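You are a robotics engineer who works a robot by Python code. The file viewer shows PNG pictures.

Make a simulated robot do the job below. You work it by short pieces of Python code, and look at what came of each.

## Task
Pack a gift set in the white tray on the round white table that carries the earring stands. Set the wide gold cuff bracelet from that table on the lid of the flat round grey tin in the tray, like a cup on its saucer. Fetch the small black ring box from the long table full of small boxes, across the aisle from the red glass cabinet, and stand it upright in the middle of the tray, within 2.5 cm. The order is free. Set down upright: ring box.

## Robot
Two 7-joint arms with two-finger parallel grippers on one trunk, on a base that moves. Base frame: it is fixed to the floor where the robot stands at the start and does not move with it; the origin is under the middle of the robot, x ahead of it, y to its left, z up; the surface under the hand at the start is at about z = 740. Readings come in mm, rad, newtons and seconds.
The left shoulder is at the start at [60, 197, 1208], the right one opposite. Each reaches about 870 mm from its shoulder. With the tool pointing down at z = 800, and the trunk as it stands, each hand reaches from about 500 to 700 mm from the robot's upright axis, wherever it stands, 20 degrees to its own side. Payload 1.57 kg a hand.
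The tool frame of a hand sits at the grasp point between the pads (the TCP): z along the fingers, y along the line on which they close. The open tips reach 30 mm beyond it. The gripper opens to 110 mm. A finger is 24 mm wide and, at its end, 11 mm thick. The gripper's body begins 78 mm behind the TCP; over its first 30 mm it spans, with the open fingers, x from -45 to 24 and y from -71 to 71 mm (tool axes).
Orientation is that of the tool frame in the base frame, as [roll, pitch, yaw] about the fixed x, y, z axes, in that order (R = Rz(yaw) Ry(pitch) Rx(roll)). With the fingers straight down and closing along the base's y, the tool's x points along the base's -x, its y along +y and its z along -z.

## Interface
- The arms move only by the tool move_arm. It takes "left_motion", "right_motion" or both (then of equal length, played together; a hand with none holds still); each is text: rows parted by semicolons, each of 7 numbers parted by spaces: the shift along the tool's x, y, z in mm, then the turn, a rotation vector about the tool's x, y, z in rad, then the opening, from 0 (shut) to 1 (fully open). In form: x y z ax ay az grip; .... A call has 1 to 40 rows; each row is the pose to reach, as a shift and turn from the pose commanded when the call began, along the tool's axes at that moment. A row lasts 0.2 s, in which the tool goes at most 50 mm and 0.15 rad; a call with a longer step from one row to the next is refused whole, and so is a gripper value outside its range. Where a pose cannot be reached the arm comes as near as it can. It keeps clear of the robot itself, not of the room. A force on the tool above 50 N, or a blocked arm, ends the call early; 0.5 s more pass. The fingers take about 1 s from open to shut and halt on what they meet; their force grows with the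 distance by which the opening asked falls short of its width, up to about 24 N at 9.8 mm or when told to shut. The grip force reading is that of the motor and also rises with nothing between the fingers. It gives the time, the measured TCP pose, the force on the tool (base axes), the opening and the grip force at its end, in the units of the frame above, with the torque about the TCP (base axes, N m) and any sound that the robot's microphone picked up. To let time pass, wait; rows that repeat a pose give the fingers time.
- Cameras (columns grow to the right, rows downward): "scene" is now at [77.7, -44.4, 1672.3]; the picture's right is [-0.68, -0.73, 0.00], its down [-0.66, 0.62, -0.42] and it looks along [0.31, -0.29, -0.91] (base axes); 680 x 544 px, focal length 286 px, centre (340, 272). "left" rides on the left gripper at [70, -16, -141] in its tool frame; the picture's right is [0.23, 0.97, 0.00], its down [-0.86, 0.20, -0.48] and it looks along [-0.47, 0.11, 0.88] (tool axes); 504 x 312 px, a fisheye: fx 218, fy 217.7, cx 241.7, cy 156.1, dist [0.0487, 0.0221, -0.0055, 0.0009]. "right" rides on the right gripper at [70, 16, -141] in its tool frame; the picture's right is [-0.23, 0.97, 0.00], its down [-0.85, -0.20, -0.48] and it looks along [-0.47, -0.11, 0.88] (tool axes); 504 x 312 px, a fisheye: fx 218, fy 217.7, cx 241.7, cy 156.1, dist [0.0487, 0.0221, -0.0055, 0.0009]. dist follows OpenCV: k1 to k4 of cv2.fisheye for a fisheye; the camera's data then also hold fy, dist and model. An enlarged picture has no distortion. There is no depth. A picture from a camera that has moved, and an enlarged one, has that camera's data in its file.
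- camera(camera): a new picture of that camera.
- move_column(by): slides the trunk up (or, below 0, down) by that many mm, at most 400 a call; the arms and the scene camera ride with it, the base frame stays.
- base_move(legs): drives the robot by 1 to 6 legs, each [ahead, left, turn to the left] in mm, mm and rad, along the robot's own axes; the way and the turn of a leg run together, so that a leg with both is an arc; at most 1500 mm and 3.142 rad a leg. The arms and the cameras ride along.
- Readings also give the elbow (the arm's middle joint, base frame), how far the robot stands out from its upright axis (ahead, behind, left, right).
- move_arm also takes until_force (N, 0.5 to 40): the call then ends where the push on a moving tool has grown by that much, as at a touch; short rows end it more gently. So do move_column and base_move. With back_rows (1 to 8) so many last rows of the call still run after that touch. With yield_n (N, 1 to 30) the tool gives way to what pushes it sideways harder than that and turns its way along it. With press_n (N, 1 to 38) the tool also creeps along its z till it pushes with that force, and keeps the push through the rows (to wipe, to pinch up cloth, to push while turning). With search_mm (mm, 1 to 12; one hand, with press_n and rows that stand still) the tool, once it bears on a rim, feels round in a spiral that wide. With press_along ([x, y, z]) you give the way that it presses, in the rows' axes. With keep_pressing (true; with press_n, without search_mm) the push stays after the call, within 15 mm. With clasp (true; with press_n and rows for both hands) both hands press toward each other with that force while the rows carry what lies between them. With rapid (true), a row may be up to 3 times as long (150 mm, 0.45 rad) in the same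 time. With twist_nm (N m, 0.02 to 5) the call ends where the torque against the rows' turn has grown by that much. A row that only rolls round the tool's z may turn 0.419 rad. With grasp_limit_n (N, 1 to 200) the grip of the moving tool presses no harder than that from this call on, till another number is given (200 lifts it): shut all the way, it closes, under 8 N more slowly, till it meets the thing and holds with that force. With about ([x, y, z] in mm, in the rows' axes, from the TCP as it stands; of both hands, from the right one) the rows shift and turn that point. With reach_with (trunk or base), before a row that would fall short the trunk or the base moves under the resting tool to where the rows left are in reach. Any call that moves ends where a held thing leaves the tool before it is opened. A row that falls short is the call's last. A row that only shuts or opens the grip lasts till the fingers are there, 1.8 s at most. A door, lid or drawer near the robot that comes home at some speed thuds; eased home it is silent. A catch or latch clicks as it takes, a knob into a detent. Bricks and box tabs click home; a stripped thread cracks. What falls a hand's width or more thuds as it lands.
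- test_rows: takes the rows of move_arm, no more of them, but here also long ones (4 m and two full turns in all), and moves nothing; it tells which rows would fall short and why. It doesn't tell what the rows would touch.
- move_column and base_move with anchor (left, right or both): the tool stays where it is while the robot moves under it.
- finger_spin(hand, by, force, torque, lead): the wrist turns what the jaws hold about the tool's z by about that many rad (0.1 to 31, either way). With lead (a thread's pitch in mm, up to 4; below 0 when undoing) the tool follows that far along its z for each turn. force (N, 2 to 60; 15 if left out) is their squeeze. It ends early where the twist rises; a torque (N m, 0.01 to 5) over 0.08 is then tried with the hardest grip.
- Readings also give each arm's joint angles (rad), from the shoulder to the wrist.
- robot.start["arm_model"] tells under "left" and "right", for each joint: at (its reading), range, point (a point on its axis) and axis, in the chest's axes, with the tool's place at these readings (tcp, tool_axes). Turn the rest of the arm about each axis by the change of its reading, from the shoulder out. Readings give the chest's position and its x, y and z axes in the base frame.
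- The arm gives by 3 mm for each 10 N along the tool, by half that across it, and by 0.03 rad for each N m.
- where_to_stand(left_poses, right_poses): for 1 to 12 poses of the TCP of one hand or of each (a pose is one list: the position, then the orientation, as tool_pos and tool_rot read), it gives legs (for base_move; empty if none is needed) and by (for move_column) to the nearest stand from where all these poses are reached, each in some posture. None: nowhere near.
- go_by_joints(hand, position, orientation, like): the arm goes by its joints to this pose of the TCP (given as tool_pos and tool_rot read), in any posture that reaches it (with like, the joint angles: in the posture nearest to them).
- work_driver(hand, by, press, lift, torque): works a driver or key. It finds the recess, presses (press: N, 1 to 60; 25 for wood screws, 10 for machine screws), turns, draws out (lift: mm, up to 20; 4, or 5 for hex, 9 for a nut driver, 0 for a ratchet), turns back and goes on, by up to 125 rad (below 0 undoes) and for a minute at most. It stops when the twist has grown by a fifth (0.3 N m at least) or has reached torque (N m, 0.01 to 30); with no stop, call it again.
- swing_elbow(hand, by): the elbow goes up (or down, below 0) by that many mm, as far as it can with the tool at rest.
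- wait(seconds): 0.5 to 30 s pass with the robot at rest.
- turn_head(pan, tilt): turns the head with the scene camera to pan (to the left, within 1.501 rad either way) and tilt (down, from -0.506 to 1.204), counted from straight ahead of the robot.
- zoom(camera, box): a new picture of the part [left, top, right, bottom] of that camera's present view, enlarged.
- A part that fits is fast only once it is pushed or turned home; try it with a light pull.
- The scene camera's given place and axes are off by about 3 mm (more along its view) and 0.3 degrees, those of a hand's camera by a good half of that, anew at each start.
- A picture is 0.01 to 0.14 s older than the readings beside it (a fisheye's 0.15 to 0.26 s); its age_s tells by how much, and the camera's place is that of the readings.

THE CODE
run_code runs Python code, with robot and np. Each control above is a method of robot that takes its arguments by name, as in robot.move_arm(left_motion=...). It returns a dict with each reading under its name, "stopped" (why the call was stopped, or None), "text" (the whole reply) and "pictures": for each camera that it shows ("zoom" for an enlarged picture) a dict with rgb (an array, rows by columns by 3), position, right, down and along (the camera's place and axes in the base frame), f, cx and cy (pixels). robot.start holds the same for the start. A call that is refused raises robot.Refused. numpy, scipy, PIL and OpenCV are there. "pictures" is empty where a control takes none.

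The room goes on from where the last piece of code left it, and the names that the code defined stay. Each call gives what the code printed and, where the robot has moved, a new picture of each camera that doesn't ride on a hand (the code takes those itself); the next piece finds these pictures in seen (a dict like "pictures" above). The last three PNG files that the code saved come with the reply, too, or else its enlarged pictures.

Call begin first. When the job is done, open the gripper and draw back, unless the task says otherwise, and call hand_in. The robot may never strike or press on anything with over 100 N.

Request:
begin()

```text
The code runs in /workdir/runs/start0.
t: 0.0
left_tool_pos: [446.8, -62.2, 993.3]
left_tool_rot: [3.14, 0.0, -3.141]
left_contact_force: [-0.3, -1.0, -0.2]
left_wrist_torque: [0.02, 0.01, -0.01]
left_grip_width: 110.0
left_gripper_force: 0.0
left_joint angles: [-0.483, 0.663, 0.14, 1.698, -0.12, 0.787, 0.681]
left_elbow: [251.0, 87.3, 1431.2]
right_tool_pos: [331.1, -399.7, 950.6]
right_tool_rot: [3.139, -0.003, 3.141]
right_contact_force: [0.3, -0.2, -0.2]
right_wrist_torque: [0.0, -0.02, 0.02]
right_grip_width: 110.1
right_gripper_force: 0.1
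right_joint angles: [0.445, 0.503, -0.222, 2.231, 0.257, 0.429, -0.874]
right_elbow: [218.2, -279.8, 1462.4]
trunk travel left (down, up): [-703.0, 287.0]
robot x, y, heading: [-1.3, -0.1, -0.005]
stands out: [502.0, 290.0, 286.0, 472.0]
chest position: [3.3, -2.0, 1206.4]
chest axes: [[1.0, 0.0, -0.002], [0.0, 1.0, 0.0017], [0.002, -0.0017, 1.0]]
head pan, tilt: [-0.754, 1.134]
at 0 s; pictures: scene
```

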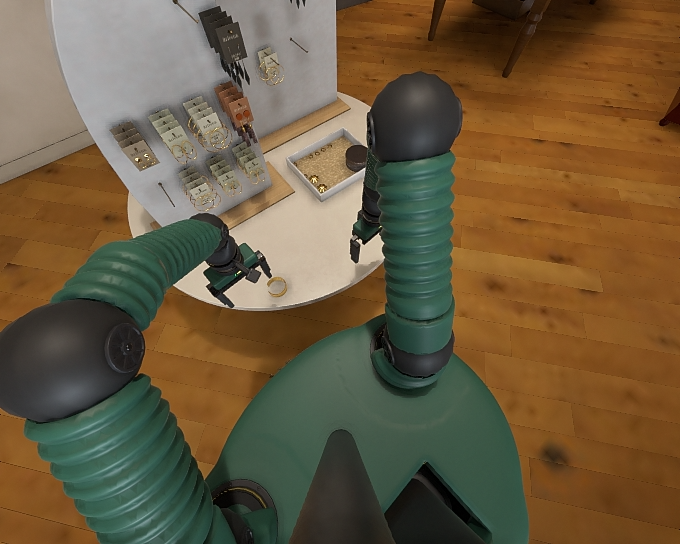

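```python
from PIL import Image
import json
def save(p,name,scale=1):
    im=Image.fromarray(p['rgb'].astype(np.uint8))
    if scale!=1: im=im.resize((int(im.width*scale),int(im.height*scale)),Image.LANCZOS)
    im.save(name)
def info(p): return {k:(np.round(v,4).tolist() if isinstance(v,(np.ndarray,list)) else v) for k,v in p.items() if k!='rgb'}
print(robot.start.keys())
print(robot.start['arm_model'])
z1=robot.zoom(camera='scene',box=[270,110,400,214]); print(z1['text']); save(z1['pictures']['zoom'],'a.png'); print(info(z1['pictures']['zoom']))
l=robot.camera(camera='left'); save(l['pictures']['left'],'b.png',2); print(info(l['pictures']['left']))
r=robot.camera(camera='right'); save(r['pictures']['right'],'c.png',2)
```

```text
dict_keys(['stopped', 'text', 't', 'left_tool_pos', 'left_tool_rot', 'left_contact_force', 'left_wrist_torque', 'left_grip_width', 'left_gripper_force', 'left_joint angles', 'left_elbow', 'right_tool_pos', 'right_tool_rot', 'right_contact_force', 'right_wrist_torque', 'right_grip_width', 'right_gripper_force', 'right_joint angles', 'right_elbow', 'trunk travel left (down, up)', 'robot x, y, heading', 'stands out', 'chest position', 'chest axes', 'head pan, tilt', 'pictures', 'arm_model'])
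{'left': {'at': [-0.48381, 0.66235, 0.13963, 1.69873, -0.1213, 0.78732, 0.67981], 'range': [[-2.25147, 2.25147], [-0.31416, 2.70526], [-2.56563, 2.56563], [0.03491, 2.56563], [-2.86234, 2.86234], [-2.00713, 2.00713], [-3.00197, 3.00197]], 'point': [[57.7, 199.1, -99.3], [57.5, 199.2, 0.7], [108.1, 172.7, 74.4], [248.4, 93.5, 224.6], [325.2, 37.0, 180.1], [441.6, -57.1, 32.2], [441.8, -57.2, -37.7]], 'axis': [[-0.002, 0.0017, 1.0], [0.4651, 0.8852, -0.0006], [-0.5428, 0.2847, -0.7901], [0.558, 0.8254, -0.0859], [-0.5533, 0.4472, 0.7028], [0.6287, 0.7776, 0.0002], [-0.0033, 0.0024, 1.0]], 'slides': [False, False, False, False, False, False, False], 'tcp': [442.3, -57.7, -210.7], 'tool_axes': [[-1.0, 0.0001, -0.0033], [0.0001, 1.0, -0.0024], [0.0033, -0.0024, -1.0]]}, 'right': {'at': [0.44488, 0.50248, -0.22148, 2.23123, 0.25691, 0.4297, -0.87371], 'range': [[-2.25147, 2.25147], [-0.31416, 2.70526], [-2.56563, 2.56563], [0.03491, 2.56563], [-2.86234, 2.86234], [-2.00713, 2.00713], [-3.00197, 3.00197]], 'point': [[57.7, -195.3, -98.6], [57.5, -195.1, 1.4], [97.9, -214.3, 83.2], [216.1, -279.2, 257.4], [269.7, -329.1, 182.0], [326.5, -396.7, -8.9], [326.8, -396.9, -78.9]], 'axis': [[0.002, -0.0017, -1.0], [0.4303, 0.9027, -0.0007], [0.4329, -0.2057, 0.8777], [0.5937, 0.7977, -0.1059], [0.2701, -0.3215, -0.9076], [0.7669, 0.6418, 0.0008], [0.003, -0.0023, -1.0]], 'slides': [False, False, False, False, False, False, False], 'tcp': [327.3, -397.3, -251.9], 'tool_axes': [[-1.0, 0.0002, -0.003], [0.0002, 1.0, -0.0023], [0.003, -0.0023, -1.0]]}}
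5.23 times; it has an f, cx and cy of its own
{'position': [77.7, -44.4, 1672.3], 'right': [-0.6843, -0.7292, 0.0002], 'down': [-0.6616, 0.6208, -0.4206], 'along': [0.3066, -0.2879, -0.9072], 'f': 1493.3, 'cx': 366.2, 'cy': 847.4, 'age_s': 0.025}
{'position': [376.0, -77.8, 1134.6], 'right': [-0.2275, 0.9738, 0.0], 'down': [0.8554, 0.1998, 0.4778], 'along': [0.4653, 0.1087, -0.8785], 'f': 218.0, 'cx': 241.7, 'cy': 156.1, 'fy': 217.7, 'dist': [0.0487, 0.0221, -0.0055, 0.0009], 'model': 'fisheye', 'age_s': 0.232}
at 0 s; pictures: a.png, b.png, c.png
```

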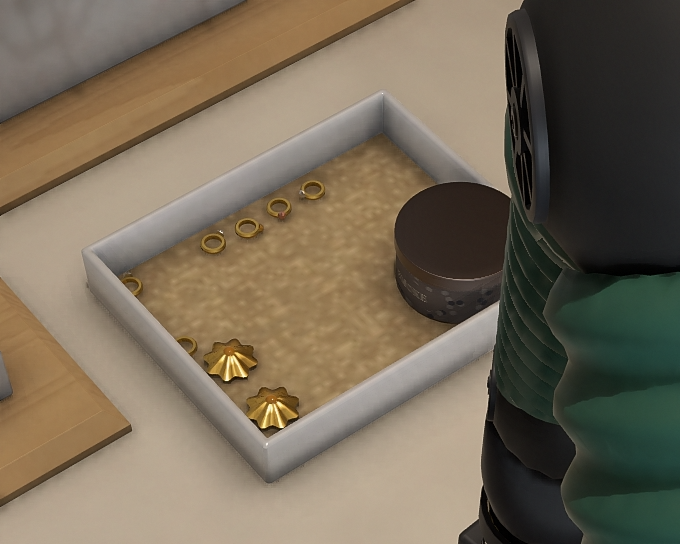

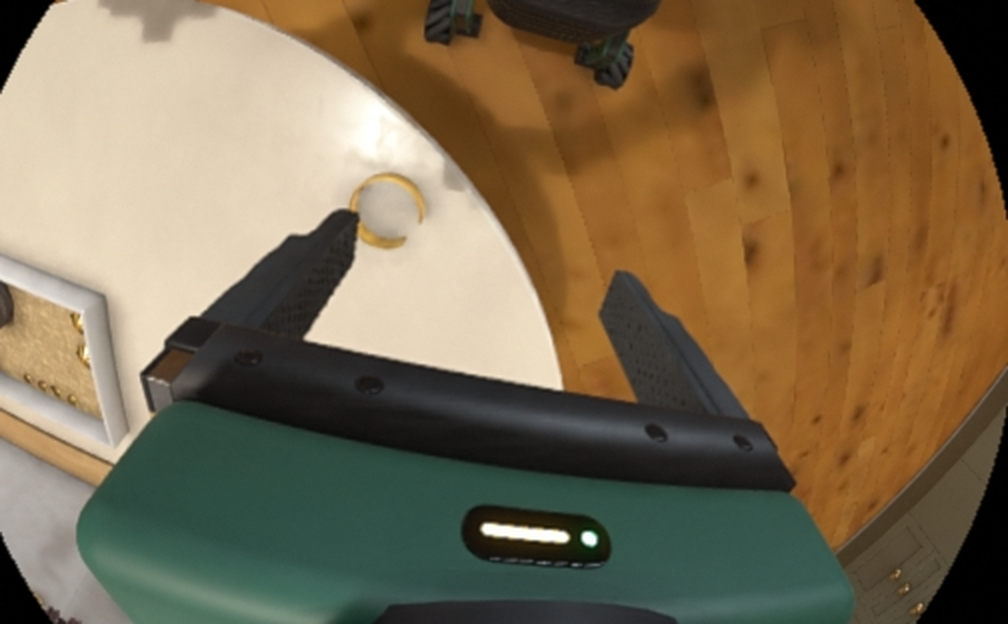

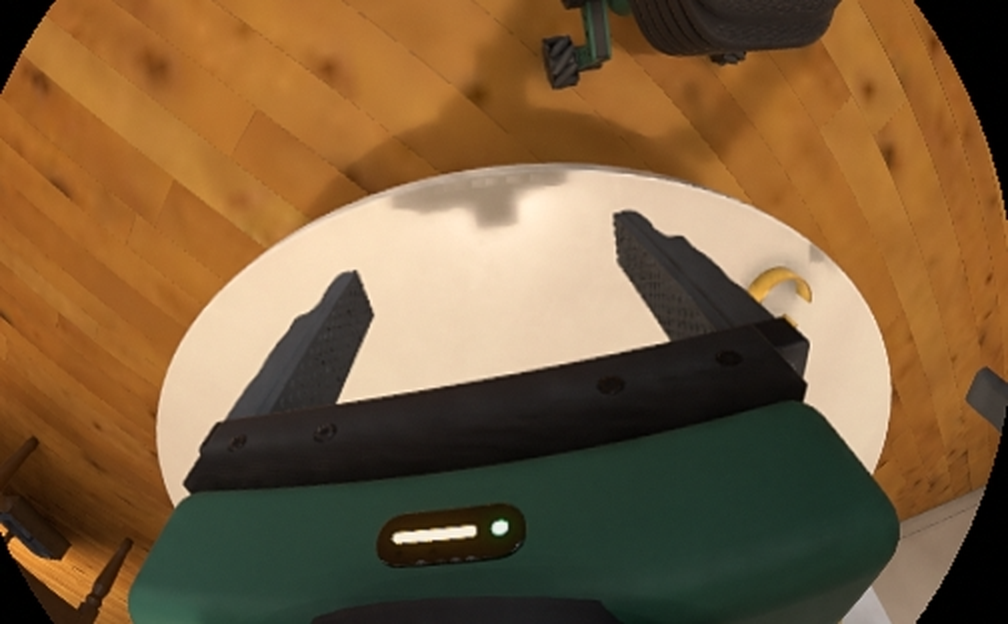

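```python
z1=robot.zoom(camera='scene',box=[240,255,320,319]); save(z1['pictures']['zoom'],'a.png'); Zc0=z1['pictures']['zoom']; S0=robot.start['pictures']['scene']; L0=l['pictures']['left']; R0=r['pictures']['right']
ims=[];P=[]
for pan in [1.5,0.5,-0.5,-1.5]:
    r=robot.turn_head(pan=pan,tilt=0.4)
    p=r['pictures'].get('scene') or robot.camera(camera='scene')['pictures']['scene']
    P.append(p); ims.append(p['rgb'])
Image.fromarray(np.hstack(ims[:2])).save('b.png')
Image.fromarray(np.hstack(ims[2:])).save('c.png')
print(r['text'])
```

```text
t: 7.5
left_tool_pos: [446.7, -62.1, 993.2]
left_tool_rot: [3.14, -0.002, -3.141]
left_contact_force: [0.4, -0.5, 0.9]
left_wrist_torque: [-0.01, 0.0, -0.02]
left_grip_width: 110.0
left_gripper_force: 0.0
left_joint angles: [-0.483, 0.663, 0.14, 1.698, -0.122, 0.789, 0.681]
left_elbow: [251.0, 87.3, 1431.2]
right_tool_pos: [331.4, -400.0, 950.8]
right_tool_rot: [3.139, -0.003, 3.141]
right_contact_force: [-0.3, 0.2, 0.0]
right_wrist_torque: [0.01, 0.03, 0.02]
right_grip_width: 110.1
right_gripper_force: 0.0
right_joint angles: [0.445, 0.503, -0.222, 2.229, 0.257, 0.433, -0.873]
right_elbow: [218.2, -279.8, 1462.4]
trunk travel left (down, up): [-703.0, 287.0]
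robot x, y, heading: [-1.3, -0.1, -0.005]
stands out: [503.0, 290.0, 286.0, 472.0]
chest position: [3.2, -2.1, 1206.4]
chest axes: [[1.0, 0.0, -0.002], [0.0, 1.0, 0.0017], [0.002, -0.0017, 1.0]]
head pan, tilt: [-1.497, 0.398]
at 8 s; pictures: scene, a.png, b.png, c.png
```

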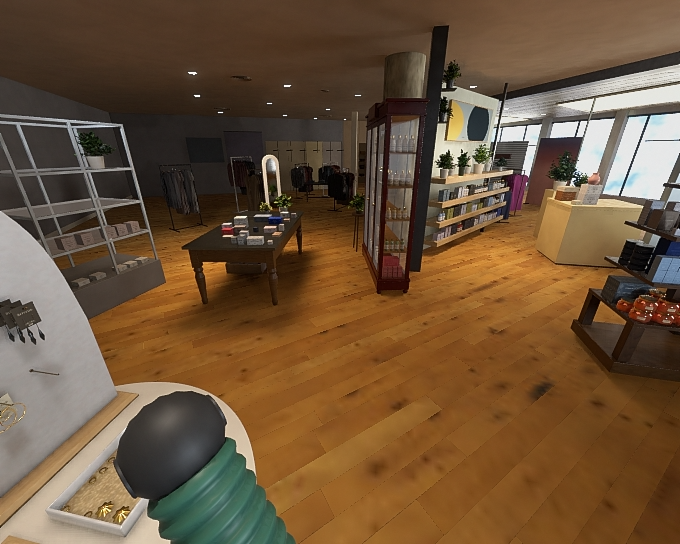

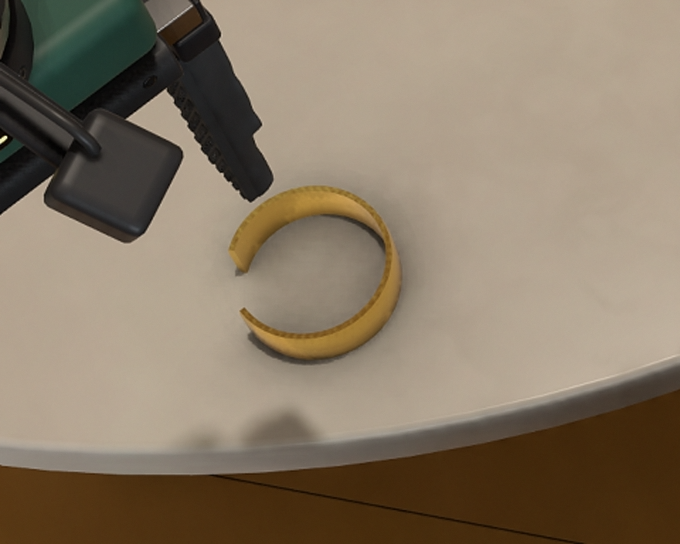

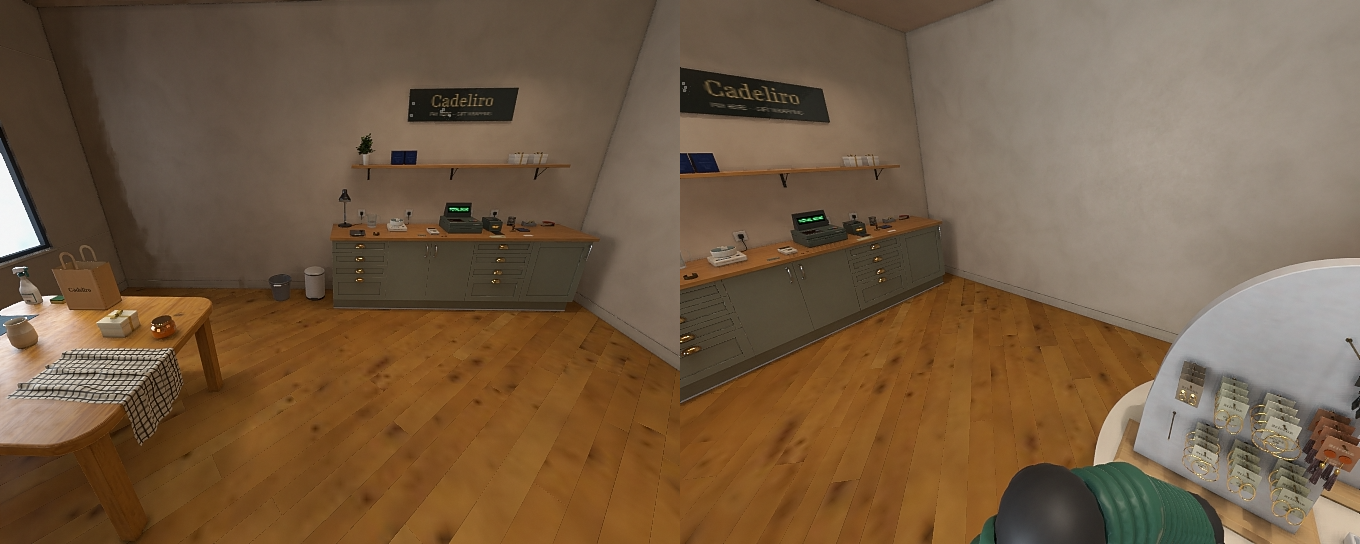

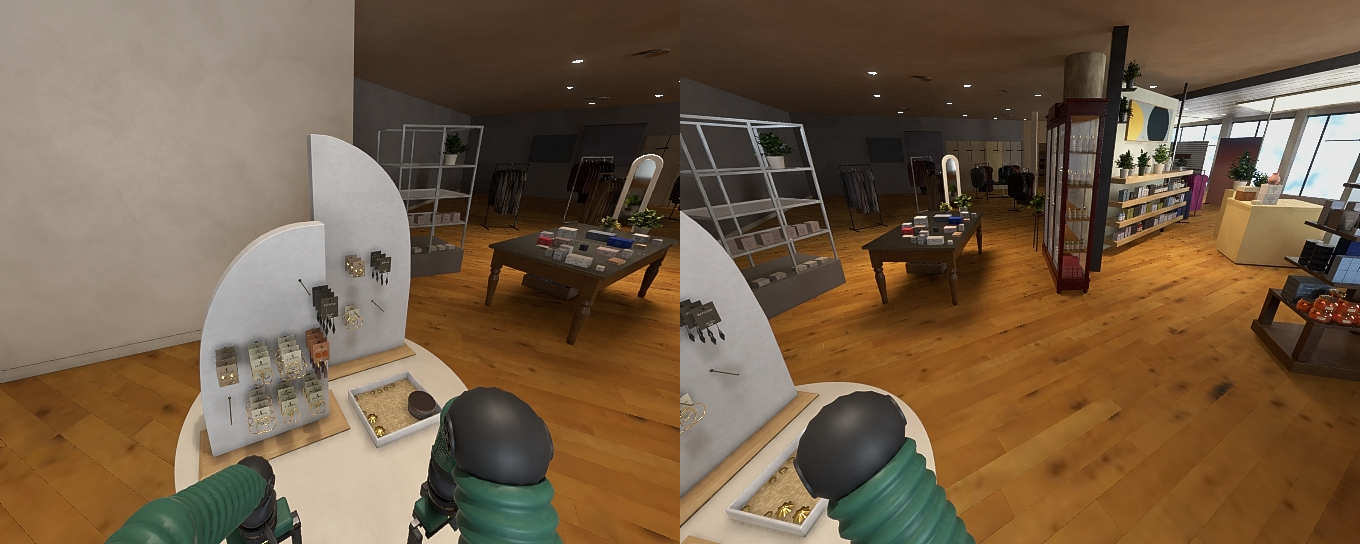

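```python
import cv2
from scipy.spatial.transform import Rotation as Rot
def ray(p,u,v):
    if p.get('model')=='fisheye':
        K=np.array([[p['f'],0,p['cx']],[0,p['fy'],p['cy']],[0,0,1.]])
        xy=cv2.fisheye.undistortPoints(np.array([[[u,v]]],float),K,np.array(p['dist'],float))[0,0]
    else: xy=[(u-p['cx'])/p['f'],(v-p['cy'])/p['f']]
    d=np.array(p['right'])*xy[0]+np.array(p['down'])*xy[1]+np.array(p['along'])
    return np.array(p['position'],float),d/np.linalg.norm(d)
def hit(p,u,v,z):
    o,d=ray(p,u,v); return o+d*(z-o[2])/d[2]
def proj(p,X):
    X=np.atleast_2d(X)-np.array(p['position']); c=np.stack([X@np.array(p[k]) for k in('right','down','along')],1)
    if p.get('model')=='fisheye':
        K=np.array([[p['f'],0,p['cx']],[0,p['fy'],p['cy']],[0,0,1.]])
        return cv2.fisheye.projectPoints(c[None].astype(float),np.zeros(3),np.zeros(3),K,np.array(p['dist'],float))[0][0]
    return c[:,:2]/c[:,2:]*p['f']+[p['cx'],p['cy']]
def tri(*obs):
    A=np.zeros((3,3));b=np.zeros(3);rs=[]
    for p,u,v in obs:
        o,d=ray(p,u,v);M=np.eye(3)-np.outer(d,d);A+=M;b+=M@o;rs.append((o,M))
    X=np.linalg.solve(A,b)
    return X,[round(float(np.linalg.norm(M@(X-o))),1) for o,M in rs]
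np.set_printoptions(precision=1,suppress=True)
def zoom(cam,box,name=None):
    p=robot.zoom(camera=cam,box=[float(x) for x in box])['pictures']['zoom']
    if name: save(p,name)
    return p
def cam(c,name=None,scale=1):
    p=robot.camera(camera=c)['pictures'][c]
    if name: save(p,name,scale)
    return p
zt=zoom('scene',[180,170,320,282],'a.png')
for uv in [(202,304),(275,305),(300,253),(378,293),(408,292),(165,283),(90,318)]:
    print(uv,hit(P[3],*uv,0))
print('cuff',hit(Zc0,312,262,760),hit(L0,194,104,760),tri((Zc0,312,262),(L0,194,104)))
print('tray',[hit(S0,*uv,775) for uv in [(286,158),(343,128),(321,194)]], hit(S0,357,154,780))
print('table edge',[hit(S0,*uv,740) for uv in [(128,220),(170,285),(250,307),(330,293),(384,260),(370,106)]])
```

```text
(202, 304) [ 1953.8 -3042.1     0. ]
(275, 305) [ 1053.1 -3086.4     0. ]
(300, 253) [ 1139.7 -5023.1    -0. ]
(378, 293) [ -218.4 -3506.3     0. ]
(408, 292) [ -620.2 -3566.6     0. ]
(165, 283) [ 2791.5 -3586.5     0. ]
(90, 318) [ 3042.1 -2638.      0. ]
cuff [ 496.9 -139.   760. ] [ 490.9 -138.   760. ] (array([ 481.9, -134.4,  791.3]), [1.5, 1.5])
tray [array([ 927.6, -527.3,  775. ]), array([ 895. , -830.2,  775. ]), array([ 681.2, -507.6,  775. ])] [ 733.9 -759.7  780. ]
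table edge [array([1127.3,  113.3,  740. ]), array([765.9, 131.3, 740. ]), array([506.7, -26.8, 740. ]), array([ 357.8, -259.7,  740. ]), array([ 317.7, -491.3,  740. ]), array([  949.1, -1065.1,   740. ])]
at 8 s; pictures: a.png
```

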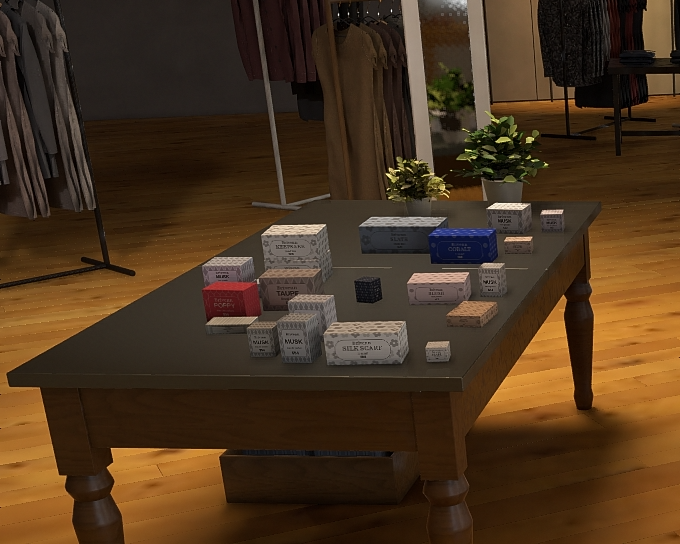

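```python
ST={'r':r}
def upd(r):
    ST['r']=r
    if r.get('stopped'): print('STOPPED:',r['stopped'])
    return r
def pose(h):
    r=ST['r']; return np.array(r[h+'_tool_pos'],float),Rot.from_euler('xyz',r[h+'_tool_rot']).as_matrix()
def Rdown(yaw,tilt=0.0):
    # yaw(deg): bearing of tool -x (0 = start orientation); tilt(deg): fingers lean forward (away from robot)
    return Rot.from_euler('z',yaw,degrees=True).as_matrix()@Rot.from_euler('y',-tilt,degrees=True).as_matrix()@np.diag([-1.,1,-1])
G={'left':1.0,'right':1.0}
def rows(h,wps,step=35,astep=0.12,hold=0):
    p0,R0=pose(h); out=[]; pc,Rc,gc=p0,R0,G[h]
    for w in wps:
        p,R,g=w
        p=pc if p is None else np.array(p,float); R=Rc if R is None else R; g=gc if g is None else g
        rv=Rot.from_matrix(Rc.T@R).as_rotvec()
        n=max(1,int(np.ceil(np.linalg.norm(p-pc)/step)),int(np.ceil(np.linalg.norm(rv)/astep)))
        for i in range(1,n+1):
            s=i/n; pi=pc+(p-pc)*s; Ri=Rc@Rot.from_rotvec(rv*s).as_matrix()
            out.append(list(R0.T@(pi-p0))+list(Rot.from_matrix(R0.T@Ri).as_rotvec())+[g])
        pc,Rc,gc=p,R,g
    out+= [out[-1]]*hold
    return '; '.join(' '.join('%.4f'%x for x in o) for o in out),gc
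def show(h):
    r=ST['r']; print(h,'pos',r[h+'_tool_pos'],'rot',r[h+'_tool_rot'],'F',r[h+'_contact_force'],'w',r[h+'_grip_width'],'gf',r[h+'_gripper_force'],'elbow',r[h+'_elbow'],'base',r['robot x, y, heading'])
def go(h,p=None,R=None,g=None,wps=None,step=35,astep=0.12,hold=0,**kw):
    t,gc=rows(h,wps or [(p,R,g)],step,astep,hold)
    r=upd(robot.move_arm(**{h+'_motion':t},**kw)); G[h]=gc; show(h)
    for ln in r['text'].split('\n'):
        if any(k in ln.lower() for k in ('short','sound','thud','click','reach')): print('  >>',ln)
    return r
def test(h,p=None,R=None,wps=None):
    t,gc=rows(h,wps or [(p,R,None)],45,0.14)
    print(robot.test_rows(**{h+'_motion':t})['text'])
r=upd(robot.turn_head(pan=-0.45,tilt=1.05))
test('left',[500,-110,900],Rdown(0))
r=go('left',[500,-110,900],Rdown(0))
print(r['text'])
L1=cam('left','a.png',2)
u,v=proj(L1,[494,-138,755])[0]; print(u,v)
L1z=zoom('left',[u-50,v-31,u+50,v+31],'b.png'); print(info(L1z))
```

```text
every row is in reach
left pos [499.9, -109.3, 899.5] rot [3.14, 0.0, -3.141] F [0.0, -0.9, -0.6] w 110.0 gf 0.1 elbow [310.2, 55.2, 1330.9] base [-1.3, -0.1, -0.005]
t: 11.3
left_tool_pos: [499.9, -109.3, 899.5]
left_tool_rot: [3.14, 0.0, -3.141]
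left_contact_force: [0.0, -0.9, -0.6]
left_wrist_torque: [0.01, -0.01, -0.02]
left_grip_width: 110.0
left_gripper_force: 0.1
left_joint angles: [-0.49, 1.052, 0.194, 1.299, -0.232, 0.812, 0.749]
left_elbow: [310.2, 55.2, 1330.9]
right_tool_pos: [331.0, -400.0, 950.9]
right_tool_rot: [3.139, -0.003, 3.141]
right_contact_force: [0.1, 0.9, 0.3]
right_wrist_torque: [0.0, 0.03, 0.0]
right_grip_width: 110.1
right_gripper_force: 0.0
right_joint angles: [0.445, 0.504, -0.222, 2.231, 0.257, 0.431, -0.874]
right_elbow: [217.6, -281.7, 1465.0]
left joints allow a turn about the tool's z of: [4.189, 0.0]
trunk travel left (down, up): [-703.0, 287.0]
robot x, y, heading: [-1.3, -0.1, -0.005]
stands out: [555.0, 290.0, 286.0, 472.0]
chest position: [2.5, -3.1, 1207.1]
chest axes: [[1.0, 0.0, -0.0019], [0.0, 1.0, 0.0019], [0.0019, -0.0019, 1.0]]
head pan, tilt: [-0.449, 1.049]
222.6085360275963 91.53172646889726
{'position': [431.1, -127.1, 1041.7], 'right': [-0.2273, 0.9738, 0.001], 'down': [0.8556, 0.1992, 0.4778], 'along': [0.4651, 0.1094, -0.8785], 'f': 1015.5, 'cx': 350.6, 'cy': 574.0, 'age_s': 0.211}
at 11 s; pictures: scene, a.png, b.png
```

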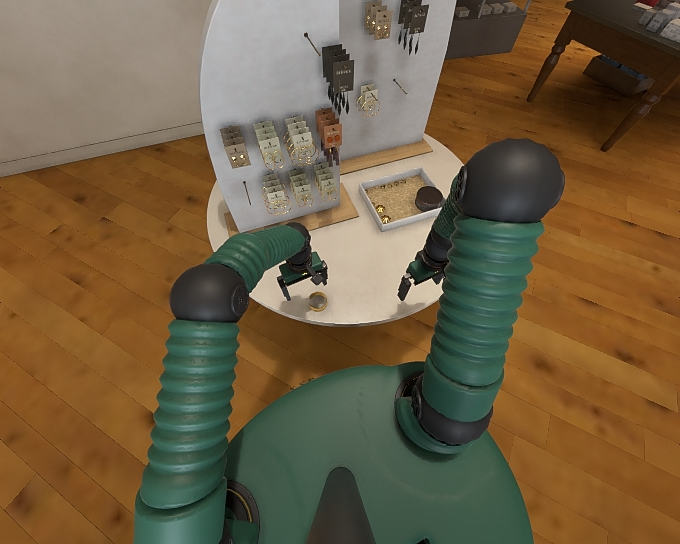

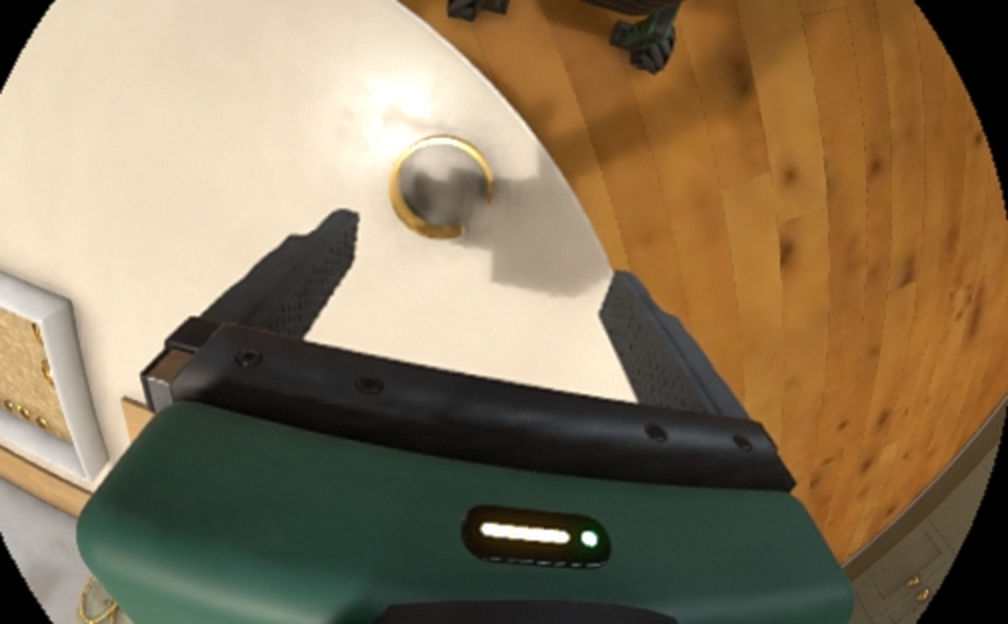

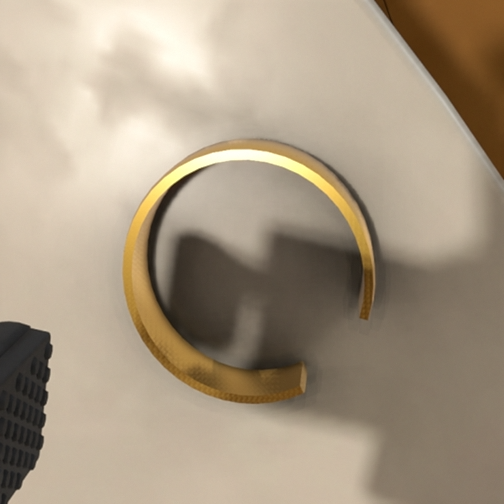

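```python
print(tri((L1z,303,390),(Zc0,233,252)), tri((L1z,365,317),(Zc0,243,311)))
def fitc(P):
    P=np.array(P)[:,:2]; A=np.c_[2*P,np.ones(len(P))]; s=np.linalg.lstsq(A,(P**2).sum(1),rcond=None)[0]
    rr=np.sqrt(s[2]+s[0]**2+s[1]**2); return s[:2],round(rr,1),np.round(np.linalg.norm(P-s[:2],axis=1)-rr,1)
for z in (755,760,765,770):
    print(z,fitc([hit(L1z,*uv,z) for uv in [(303,390),(250,399),(190,384),(140,330),(128,270),(150,200),(200,162),(250,155),(320,180),(365,250),(365,317)]]))
    print(z,fitc([hit(Zc0,*uv,z) for uv in [(233,252),(260,207),(312,188),(365,204),(388,255),(370,310),(310,336),(265,328),(243,311)]]))
S1=seen['scene'] if False else cam('scene')
u,v=proj(S1,[494,-138,755])[0]
Zc1=zoom('scene',[u-35,v-28,u+35,v+28],'a.png')
Zt1=zoom('scene',[350,155,470,251],'b.png')
```

```text
(array([ 528.5, -119. ,  747.9]), [0.4, 0.4]) (array([ 501.7, -106.1,  754.3]), [0.1, 0.1])
755 (array([ 500. , -139.9]), np.float64(33.7), array([ 0. , -0.5,  0.4,  0.3, -0.3,  0. , -0. , -0.2,  0.3, -0.1,  0. ]))
755 (array([ 500. , -138.9]), np.float64(32.7), array([-0.7,  0.6,  0.2,  0. , -0.9,  1. , -0.3, -0.1,  0.2]))
760 (array([ 498.8, -139.7]), np.float64(33.1), array([ 0. , -0.5,  0.4,  0.3, -0.3,  0. , -0. , -0.2,  0.3, -0.1,  0. ]))
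760 (array([ 497.7, -138.4]), np.float64(32.5), array([-0.7,  0.6,  0.2,  0. , -0.9,  1. , -0.3, -0.1,  0.2]))
765 (array([ 497.6, -139.4]), np.float64(32.5), array([ 0. , -0.4,  0.4,  0.3, -0.3,  0. , -0. , -0.2,  0.3, -0.1,  0. ]))
765 (array([ 495.4, -137.9]), np.float64(32.3), array([-0.7,  0.6,  0.2,  0. , -0.9,  1. , -0.3, -0.1,  0.2]))
770 (array([ 496.4, -139.2]), np.float64(31.9), array([ 0. , -0.4,  0.4,  0.3, -0.3,  0. , -0. , -0.2,  0.3, -0.1,  0. ]))
770 (array([ 493.1, -137.4]), np.float64(32.2), array([-0.7,  0.5,  0.2,  0. , -0.9,  1. , -0.3, -0.1,  0.2]))
at 11 s; pictures: a.png, b.png
```

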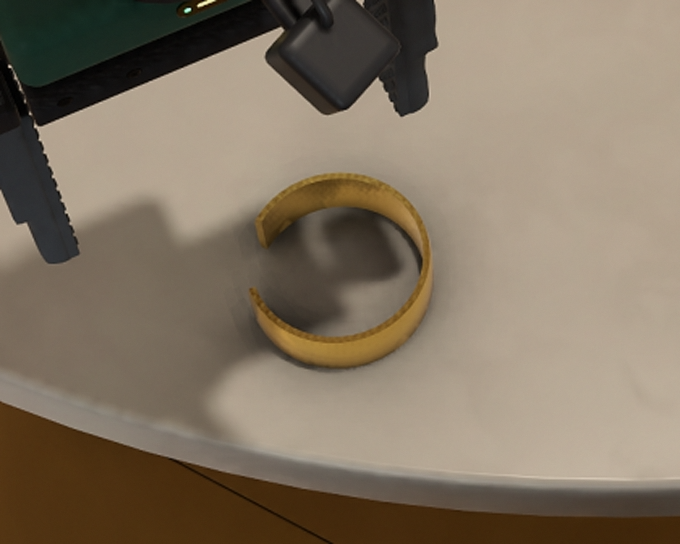

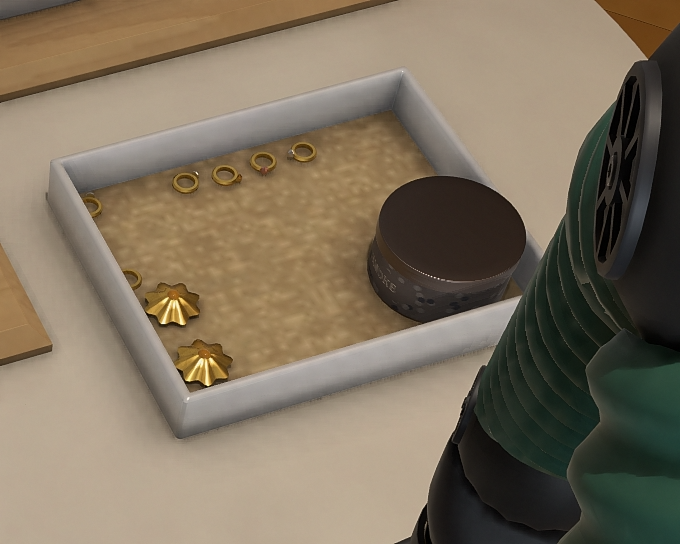

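```python
test('left',[499.5,-139.5,830],Rdown(62))
test('left',wps=[([499.5,-139.5,830],Rdown(62),None),([499.5,-139.5,765],Rdown(62),None)])
r=go('left',wps=[([499.5,-139.5,890],Rdown(62),None),([499.5,-139.5,825],None,None)])
L2=cam('left','a.png',2)
u,v=proj(L2,[499.5,-139.5,755])[0]; print(u,v)
L2z=zoom('left',[u-60,v-60,u+60,v+60],'b.png'); print(info(L2z))
```

```text
every row is in reach
every row is in reach
left pos [498.7, -139.1, 827.4] rot [-3.139, -0.001, -2.063] F [0.3, -0.3, -0.1] w 110.0 gf 0.1 elbow [328.1, 45.9, 1260.9] base [-1.2, -0.1, -0.005]
242.42684787835128 119.72177180719811
{'position': [480.7, -210.5, 970.7], 'right': [-0.9659, 0.2588, -0.0025], 'down': [0.2267, 0.8503, 0.4751], 'along': [0.125, 0.4583, -0.8799], 'f': 845.1, 'cx': 248.8, 'cy': 407.6, 'age_s': 0.225}
at 14 s; pictures: scene, a.png, b.png
```

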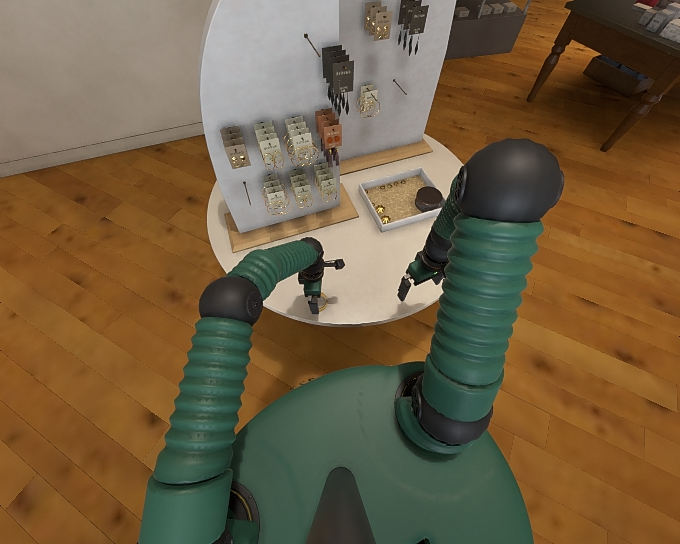

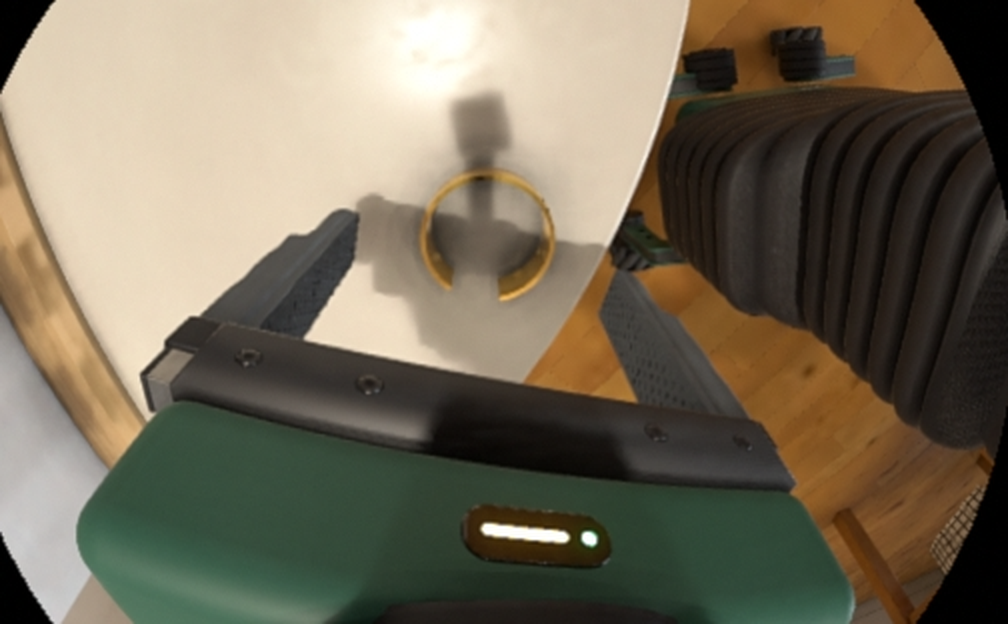

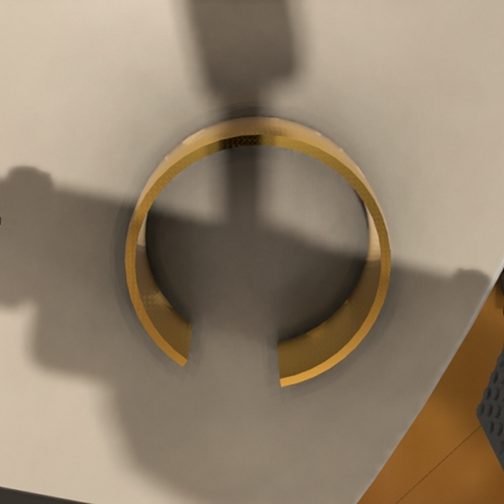

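```python
print(tri((L1z,303,390),(L2z,186,362)), tri((L1z,365,317),(L2z,281,383)))
print('bottom',tri((L1z,301,364),(L2z,191,326)))
for z in (752,756,760,764):
    print(z,fitc([hit(L2z,*uv,z) for uv in [(186,362),(145,320),(131,265),(145,200),(190,155),(250,141),(320,158),(370,210),(385,270),(365,335),(320,372),(281,383)]]))
```

```text
(array([ 523.9, -119.2,  760.9]), [0.5, 0.5]) (array([ 499.8, -106.7,  761.5]), [0.0, 0.0])
bottom (array([ 523.3, -120.8,  739.5]), [0.3, 0.3])
752 (array([ 498.6, -136.3]), np.float64(34.6), array([-0.8, -0.2, -0.3,  0.7,  0.9, -0.1, -0.5, -0.8, -0.1,  0.9,  0.6,
       -0.2]))
756 (array([ 498.3, -137.7]), np.float64(33.9), array([-0.7, -0.2, -0.3,  0.7,  0.8, -0.1, -0.5, -0.8, -0.1,  0.9,  0.6,
       -0.2]))
760 (array([ 498., -139.]), np.float64(33.3), array([-0.7, -0.2, -0.3,  0.6,  0.8, -0.1, -0.5, -0.8, -0.1,  0.9,  0.5,
       -0.2]))
764 (array([ 497.7, -140.4]), np.float64(32.7), array([-0.7, -0.2, -0.3,  0.6,  0.8, -0.1, -0.5, -0.7, -0.1,  0.9,  0.5,
       -0.2]))
at 14 s; pictures: none, as the robot has not moved
```

```python
r=go('left',[498,-139.3,790],Rdown(62),g=0.88,hold=2)
r=go('left',[498,-139.3,766],Rdown(62),step=3,until_force=3)
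print(r['text'][:300])
L3=cam('left','a.png',2)
```

```text
left pos [497.4, -140.7, 790.0] rot [3.14, -0.002, -2.054] F [-0.8, 0.1, -0.4] w 97.2 gf 0.1 elbow [334.0, 46.4, 1227.1] base [-1.3, -0.1, -0.005]
STOPPED: stopped in row 9 (left hand): the force on the tool changed by as much as was asked; the commanded pose now lies on the row's line, as far along as the tool got
left pos [499.3, -137.7, 771.0] rot [3.141, 0.001, -2.062] F [0.6, 1.1, 1.2] w 97.2 gf 0.1 elbow [334.9, 46.8, 1206.8] base [-1.3, -0.1, -0.005]
t: 17.4
left_tool_pos: [499.3, -137.7, 771.0]
left_tool_rot: [3.141, 0.001, -2.062]
left_contact_force: [0.6, 1.1, 1.2]
left_wrist_torque: [-0.04, -0.09, 0.04]
left_grip_width: 97.2
left_gripper_force: 0.1
left_joint angles: [-0.454, 1.468, 0.414, 0.965, -0.588, 0.806, 2.009]
left_elbow: [334.9, 46.
at 17 s; pictures: scene, a.png
```

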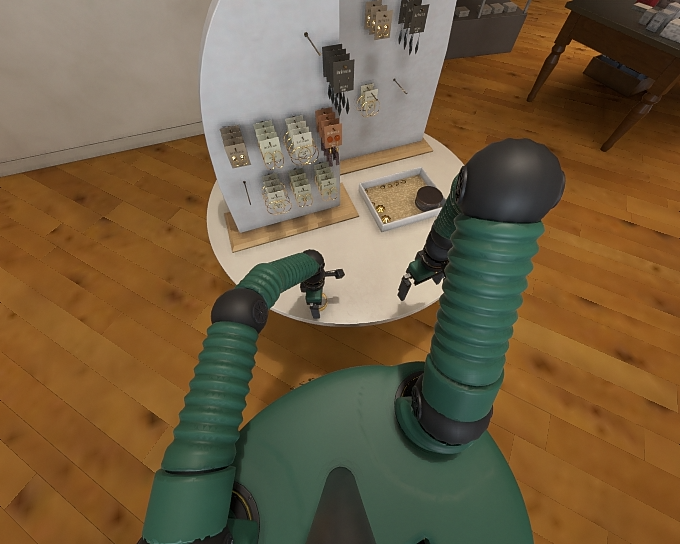

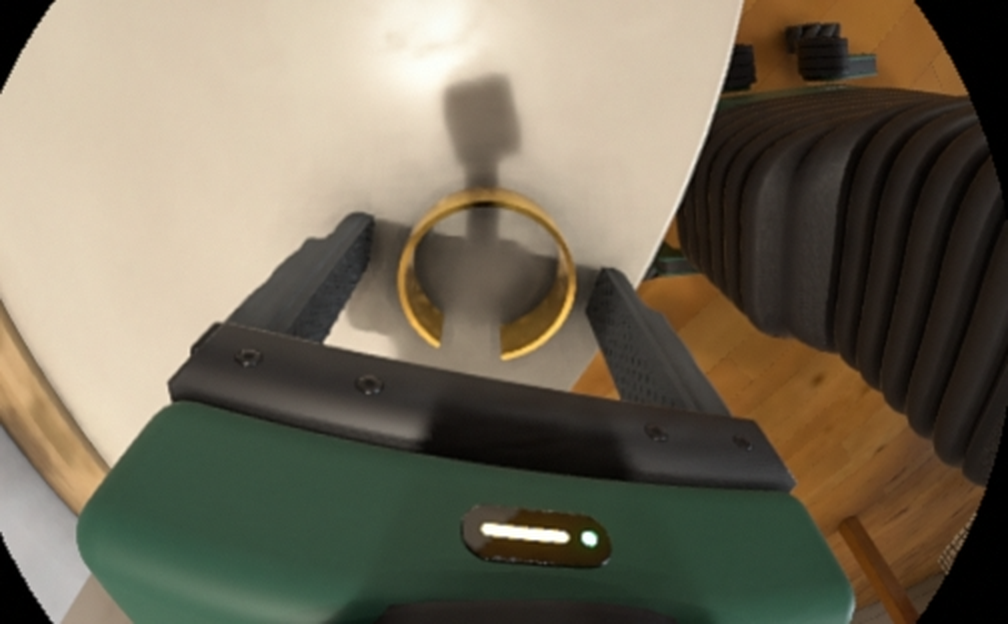

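```python
r=go('left',[498,-139.3,773.5],Rdown(62),hold=1)
r=go('left',None,None,g=0.0,hold=3,grasp_limit_n=12)
pg,Rg=pose('left')
L4=cam('left','a.png',2)
r=go('left',pg+[0,0,25],None,step=8)
r=go('left',pg+[0,0,130],None,step=25)
L5=cam('left','b.png',2)
S=cam('scene');u,v=proj(S,pose('left')[0]+[0,0,-20])[0]
Z=zoom('scene',[u-40,v-32,u+40,v+32],'c.png')
```

```text
left pos [496.7, -140.4, 772.8] rot [3.14, 0.001, -2.062] F [-0.7, 0.3, 0.2] w 97.2 gf 0.0 elbow [333.1, 45.5, 1208.5] base [-1.3, -0.1, -0.005]
left pos [496.5, -140.2, 773.1] rot [-3.137, 0.004, -2.061] F [1.0, 0.5, 1.9] w 67.2 gf 10.7 elbow [332.5, 45.1, 1208.3] base [-1.3, -0.1, -0.005]
left pos [496.2, -138.4, 797.6] rot [-3.135, 0.004, -2.061] F [-0.6, -0.1, -1.1] w 67.2 gf 10.9 elbow [330.8, 51.8, 1235.0] base [-1.3, -0.1, -0.005]
left pos [496.2, -140.5, 904.3] rot [-3.135, 0.002, -2.061] F [-0.3, -0.7, 0.5] w 67.2 gf 10.9 elbow [324.7, 68.6, 1311.6] base [-1.3, -0.1, -0.005]
at 23 s; pictures: scene, a.png, b.png, c.png
```

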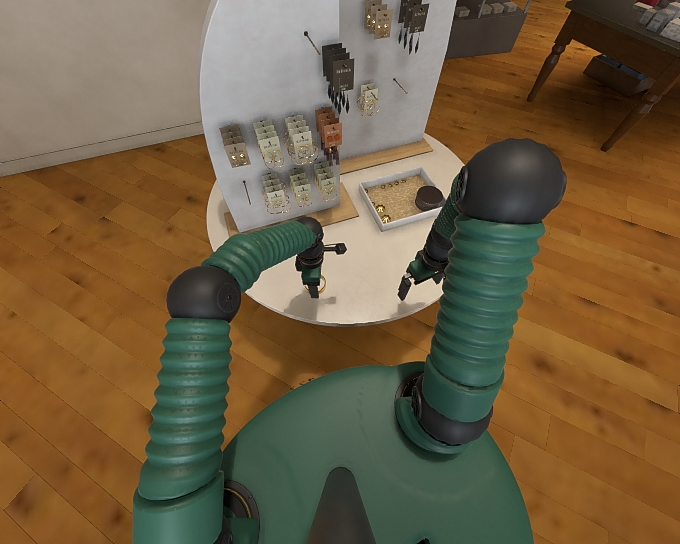

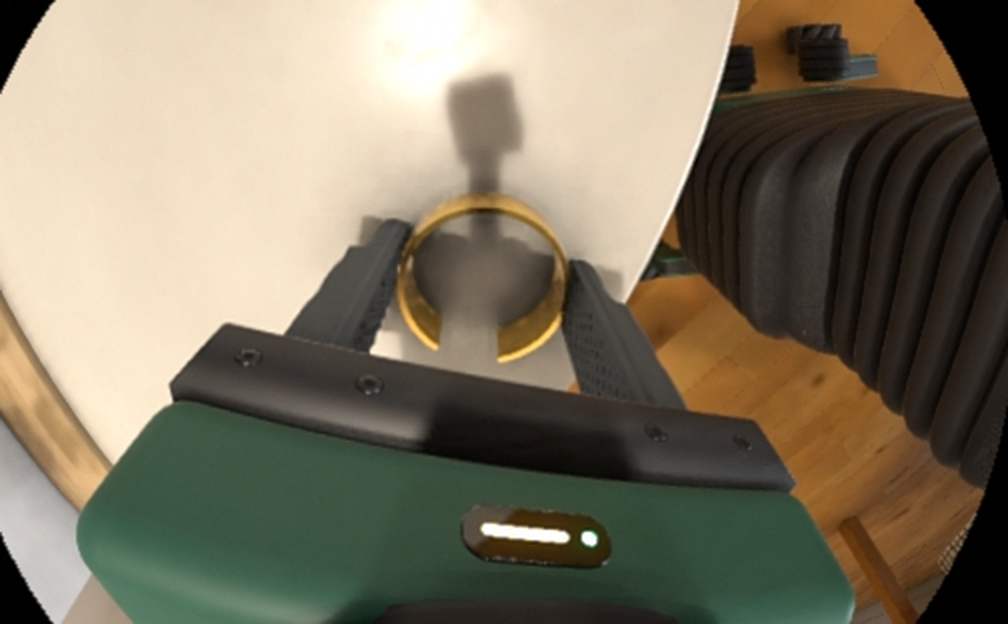

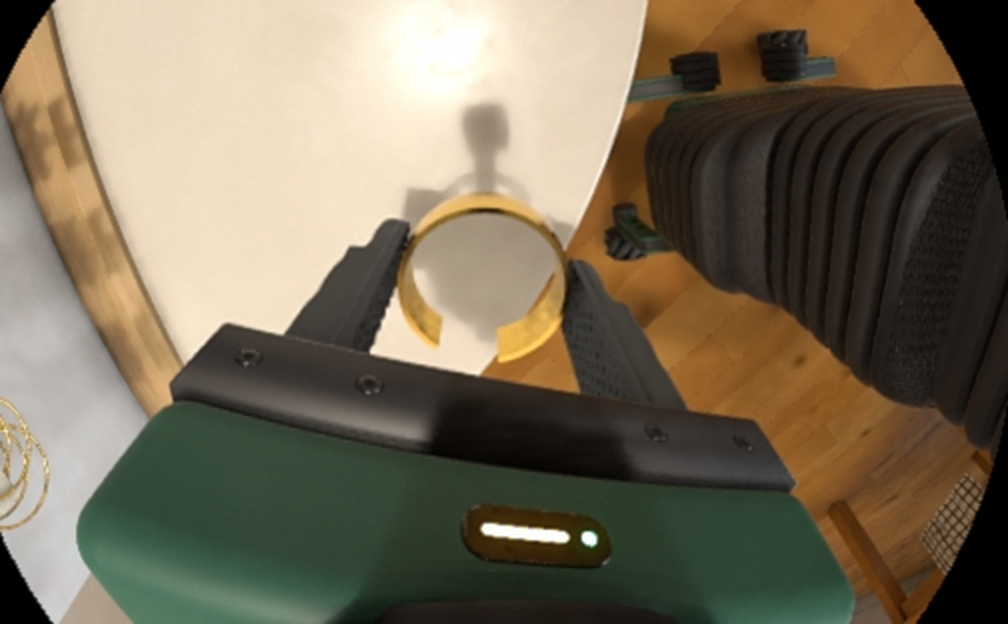

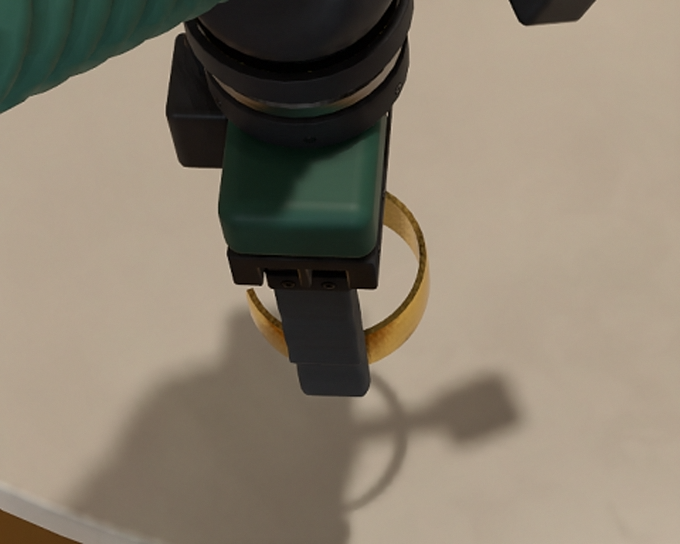

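```python
print(fitc([hit(S,*uv,740) for uv in [(207,215),(215,250),(250,298),(320,322),(380,321),(430,303),(462,162),(428,135)]]))
for z in (770,775,780):
    C=[hit(Zt1,*uv,z) for uv in [(52,160),(403,69),(186,402)]]; print(z,C,(C[1]+C[2])/2)
print([hit(Zt1,*uv,740) for uv in [(47,195),(180,437)]])
for z in (790,800): print(fitc([hit(Zt1,*uv,z) for uv in [(378,225),(400,190),(445,177),(500,192),(526,235),(505,270),(455,281),(400,262)]]))
print('stand',[hit(S,*uv,740) for uv in [(232,251),(359,216),(433,152),(345,172)]])
save(S,'a.png',2)
```

```text
(array([ 923.2, -458.9]), np.float64(604.1), array([-0.4, -5.9,  9.5, -1.2, -1.5, -2. ,  0.8,  0.6]))
770 [array([ 934.5, -531.5,  770. ]), array([ 902. , -838.5,  770. ]), array([ 678.9, -505.4,  770. ])] [ 790.5 -672.   770. ]
775 [array([ 929.8, -528.8,  775. ]), array([ 897.5, -834.1,  775. ]), array([ 675.7, -502.8,  775. ])] [ 786.6 -668.4  775. ]
780 [array([ 925.2, -526. ,  780. ]), array([ 893.1, -829.7,  780. ]), array([ 672.5, -500.2,  780. ])] [ 782.8 -664.9  780. ]
[array([ 929.2, -526.2,  740. ]), array([ 672.2, -500.9,  740. ])]
(array([ 722.7, -756.8]), np.float64(54.0), array([ 1.3, -2.2, -0.8,  2.1,  0.2, -1.2, -1. ,  1.5]))
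(array([ 715.6, -748.6]), np.float64(53.4), array([ 1.2, -2.2, -0.8,  2.1,  0.2, -1.2, -1. ,  1.5]))
stand [array([846.5,  78.5, 740. ]), array([ 787.5, -455.4,  740. ]), array([ 993.3, -977.8,  740. ]), array([1055.1, -520.9,  740. ])]
at 23 s; pictures: a.png
```

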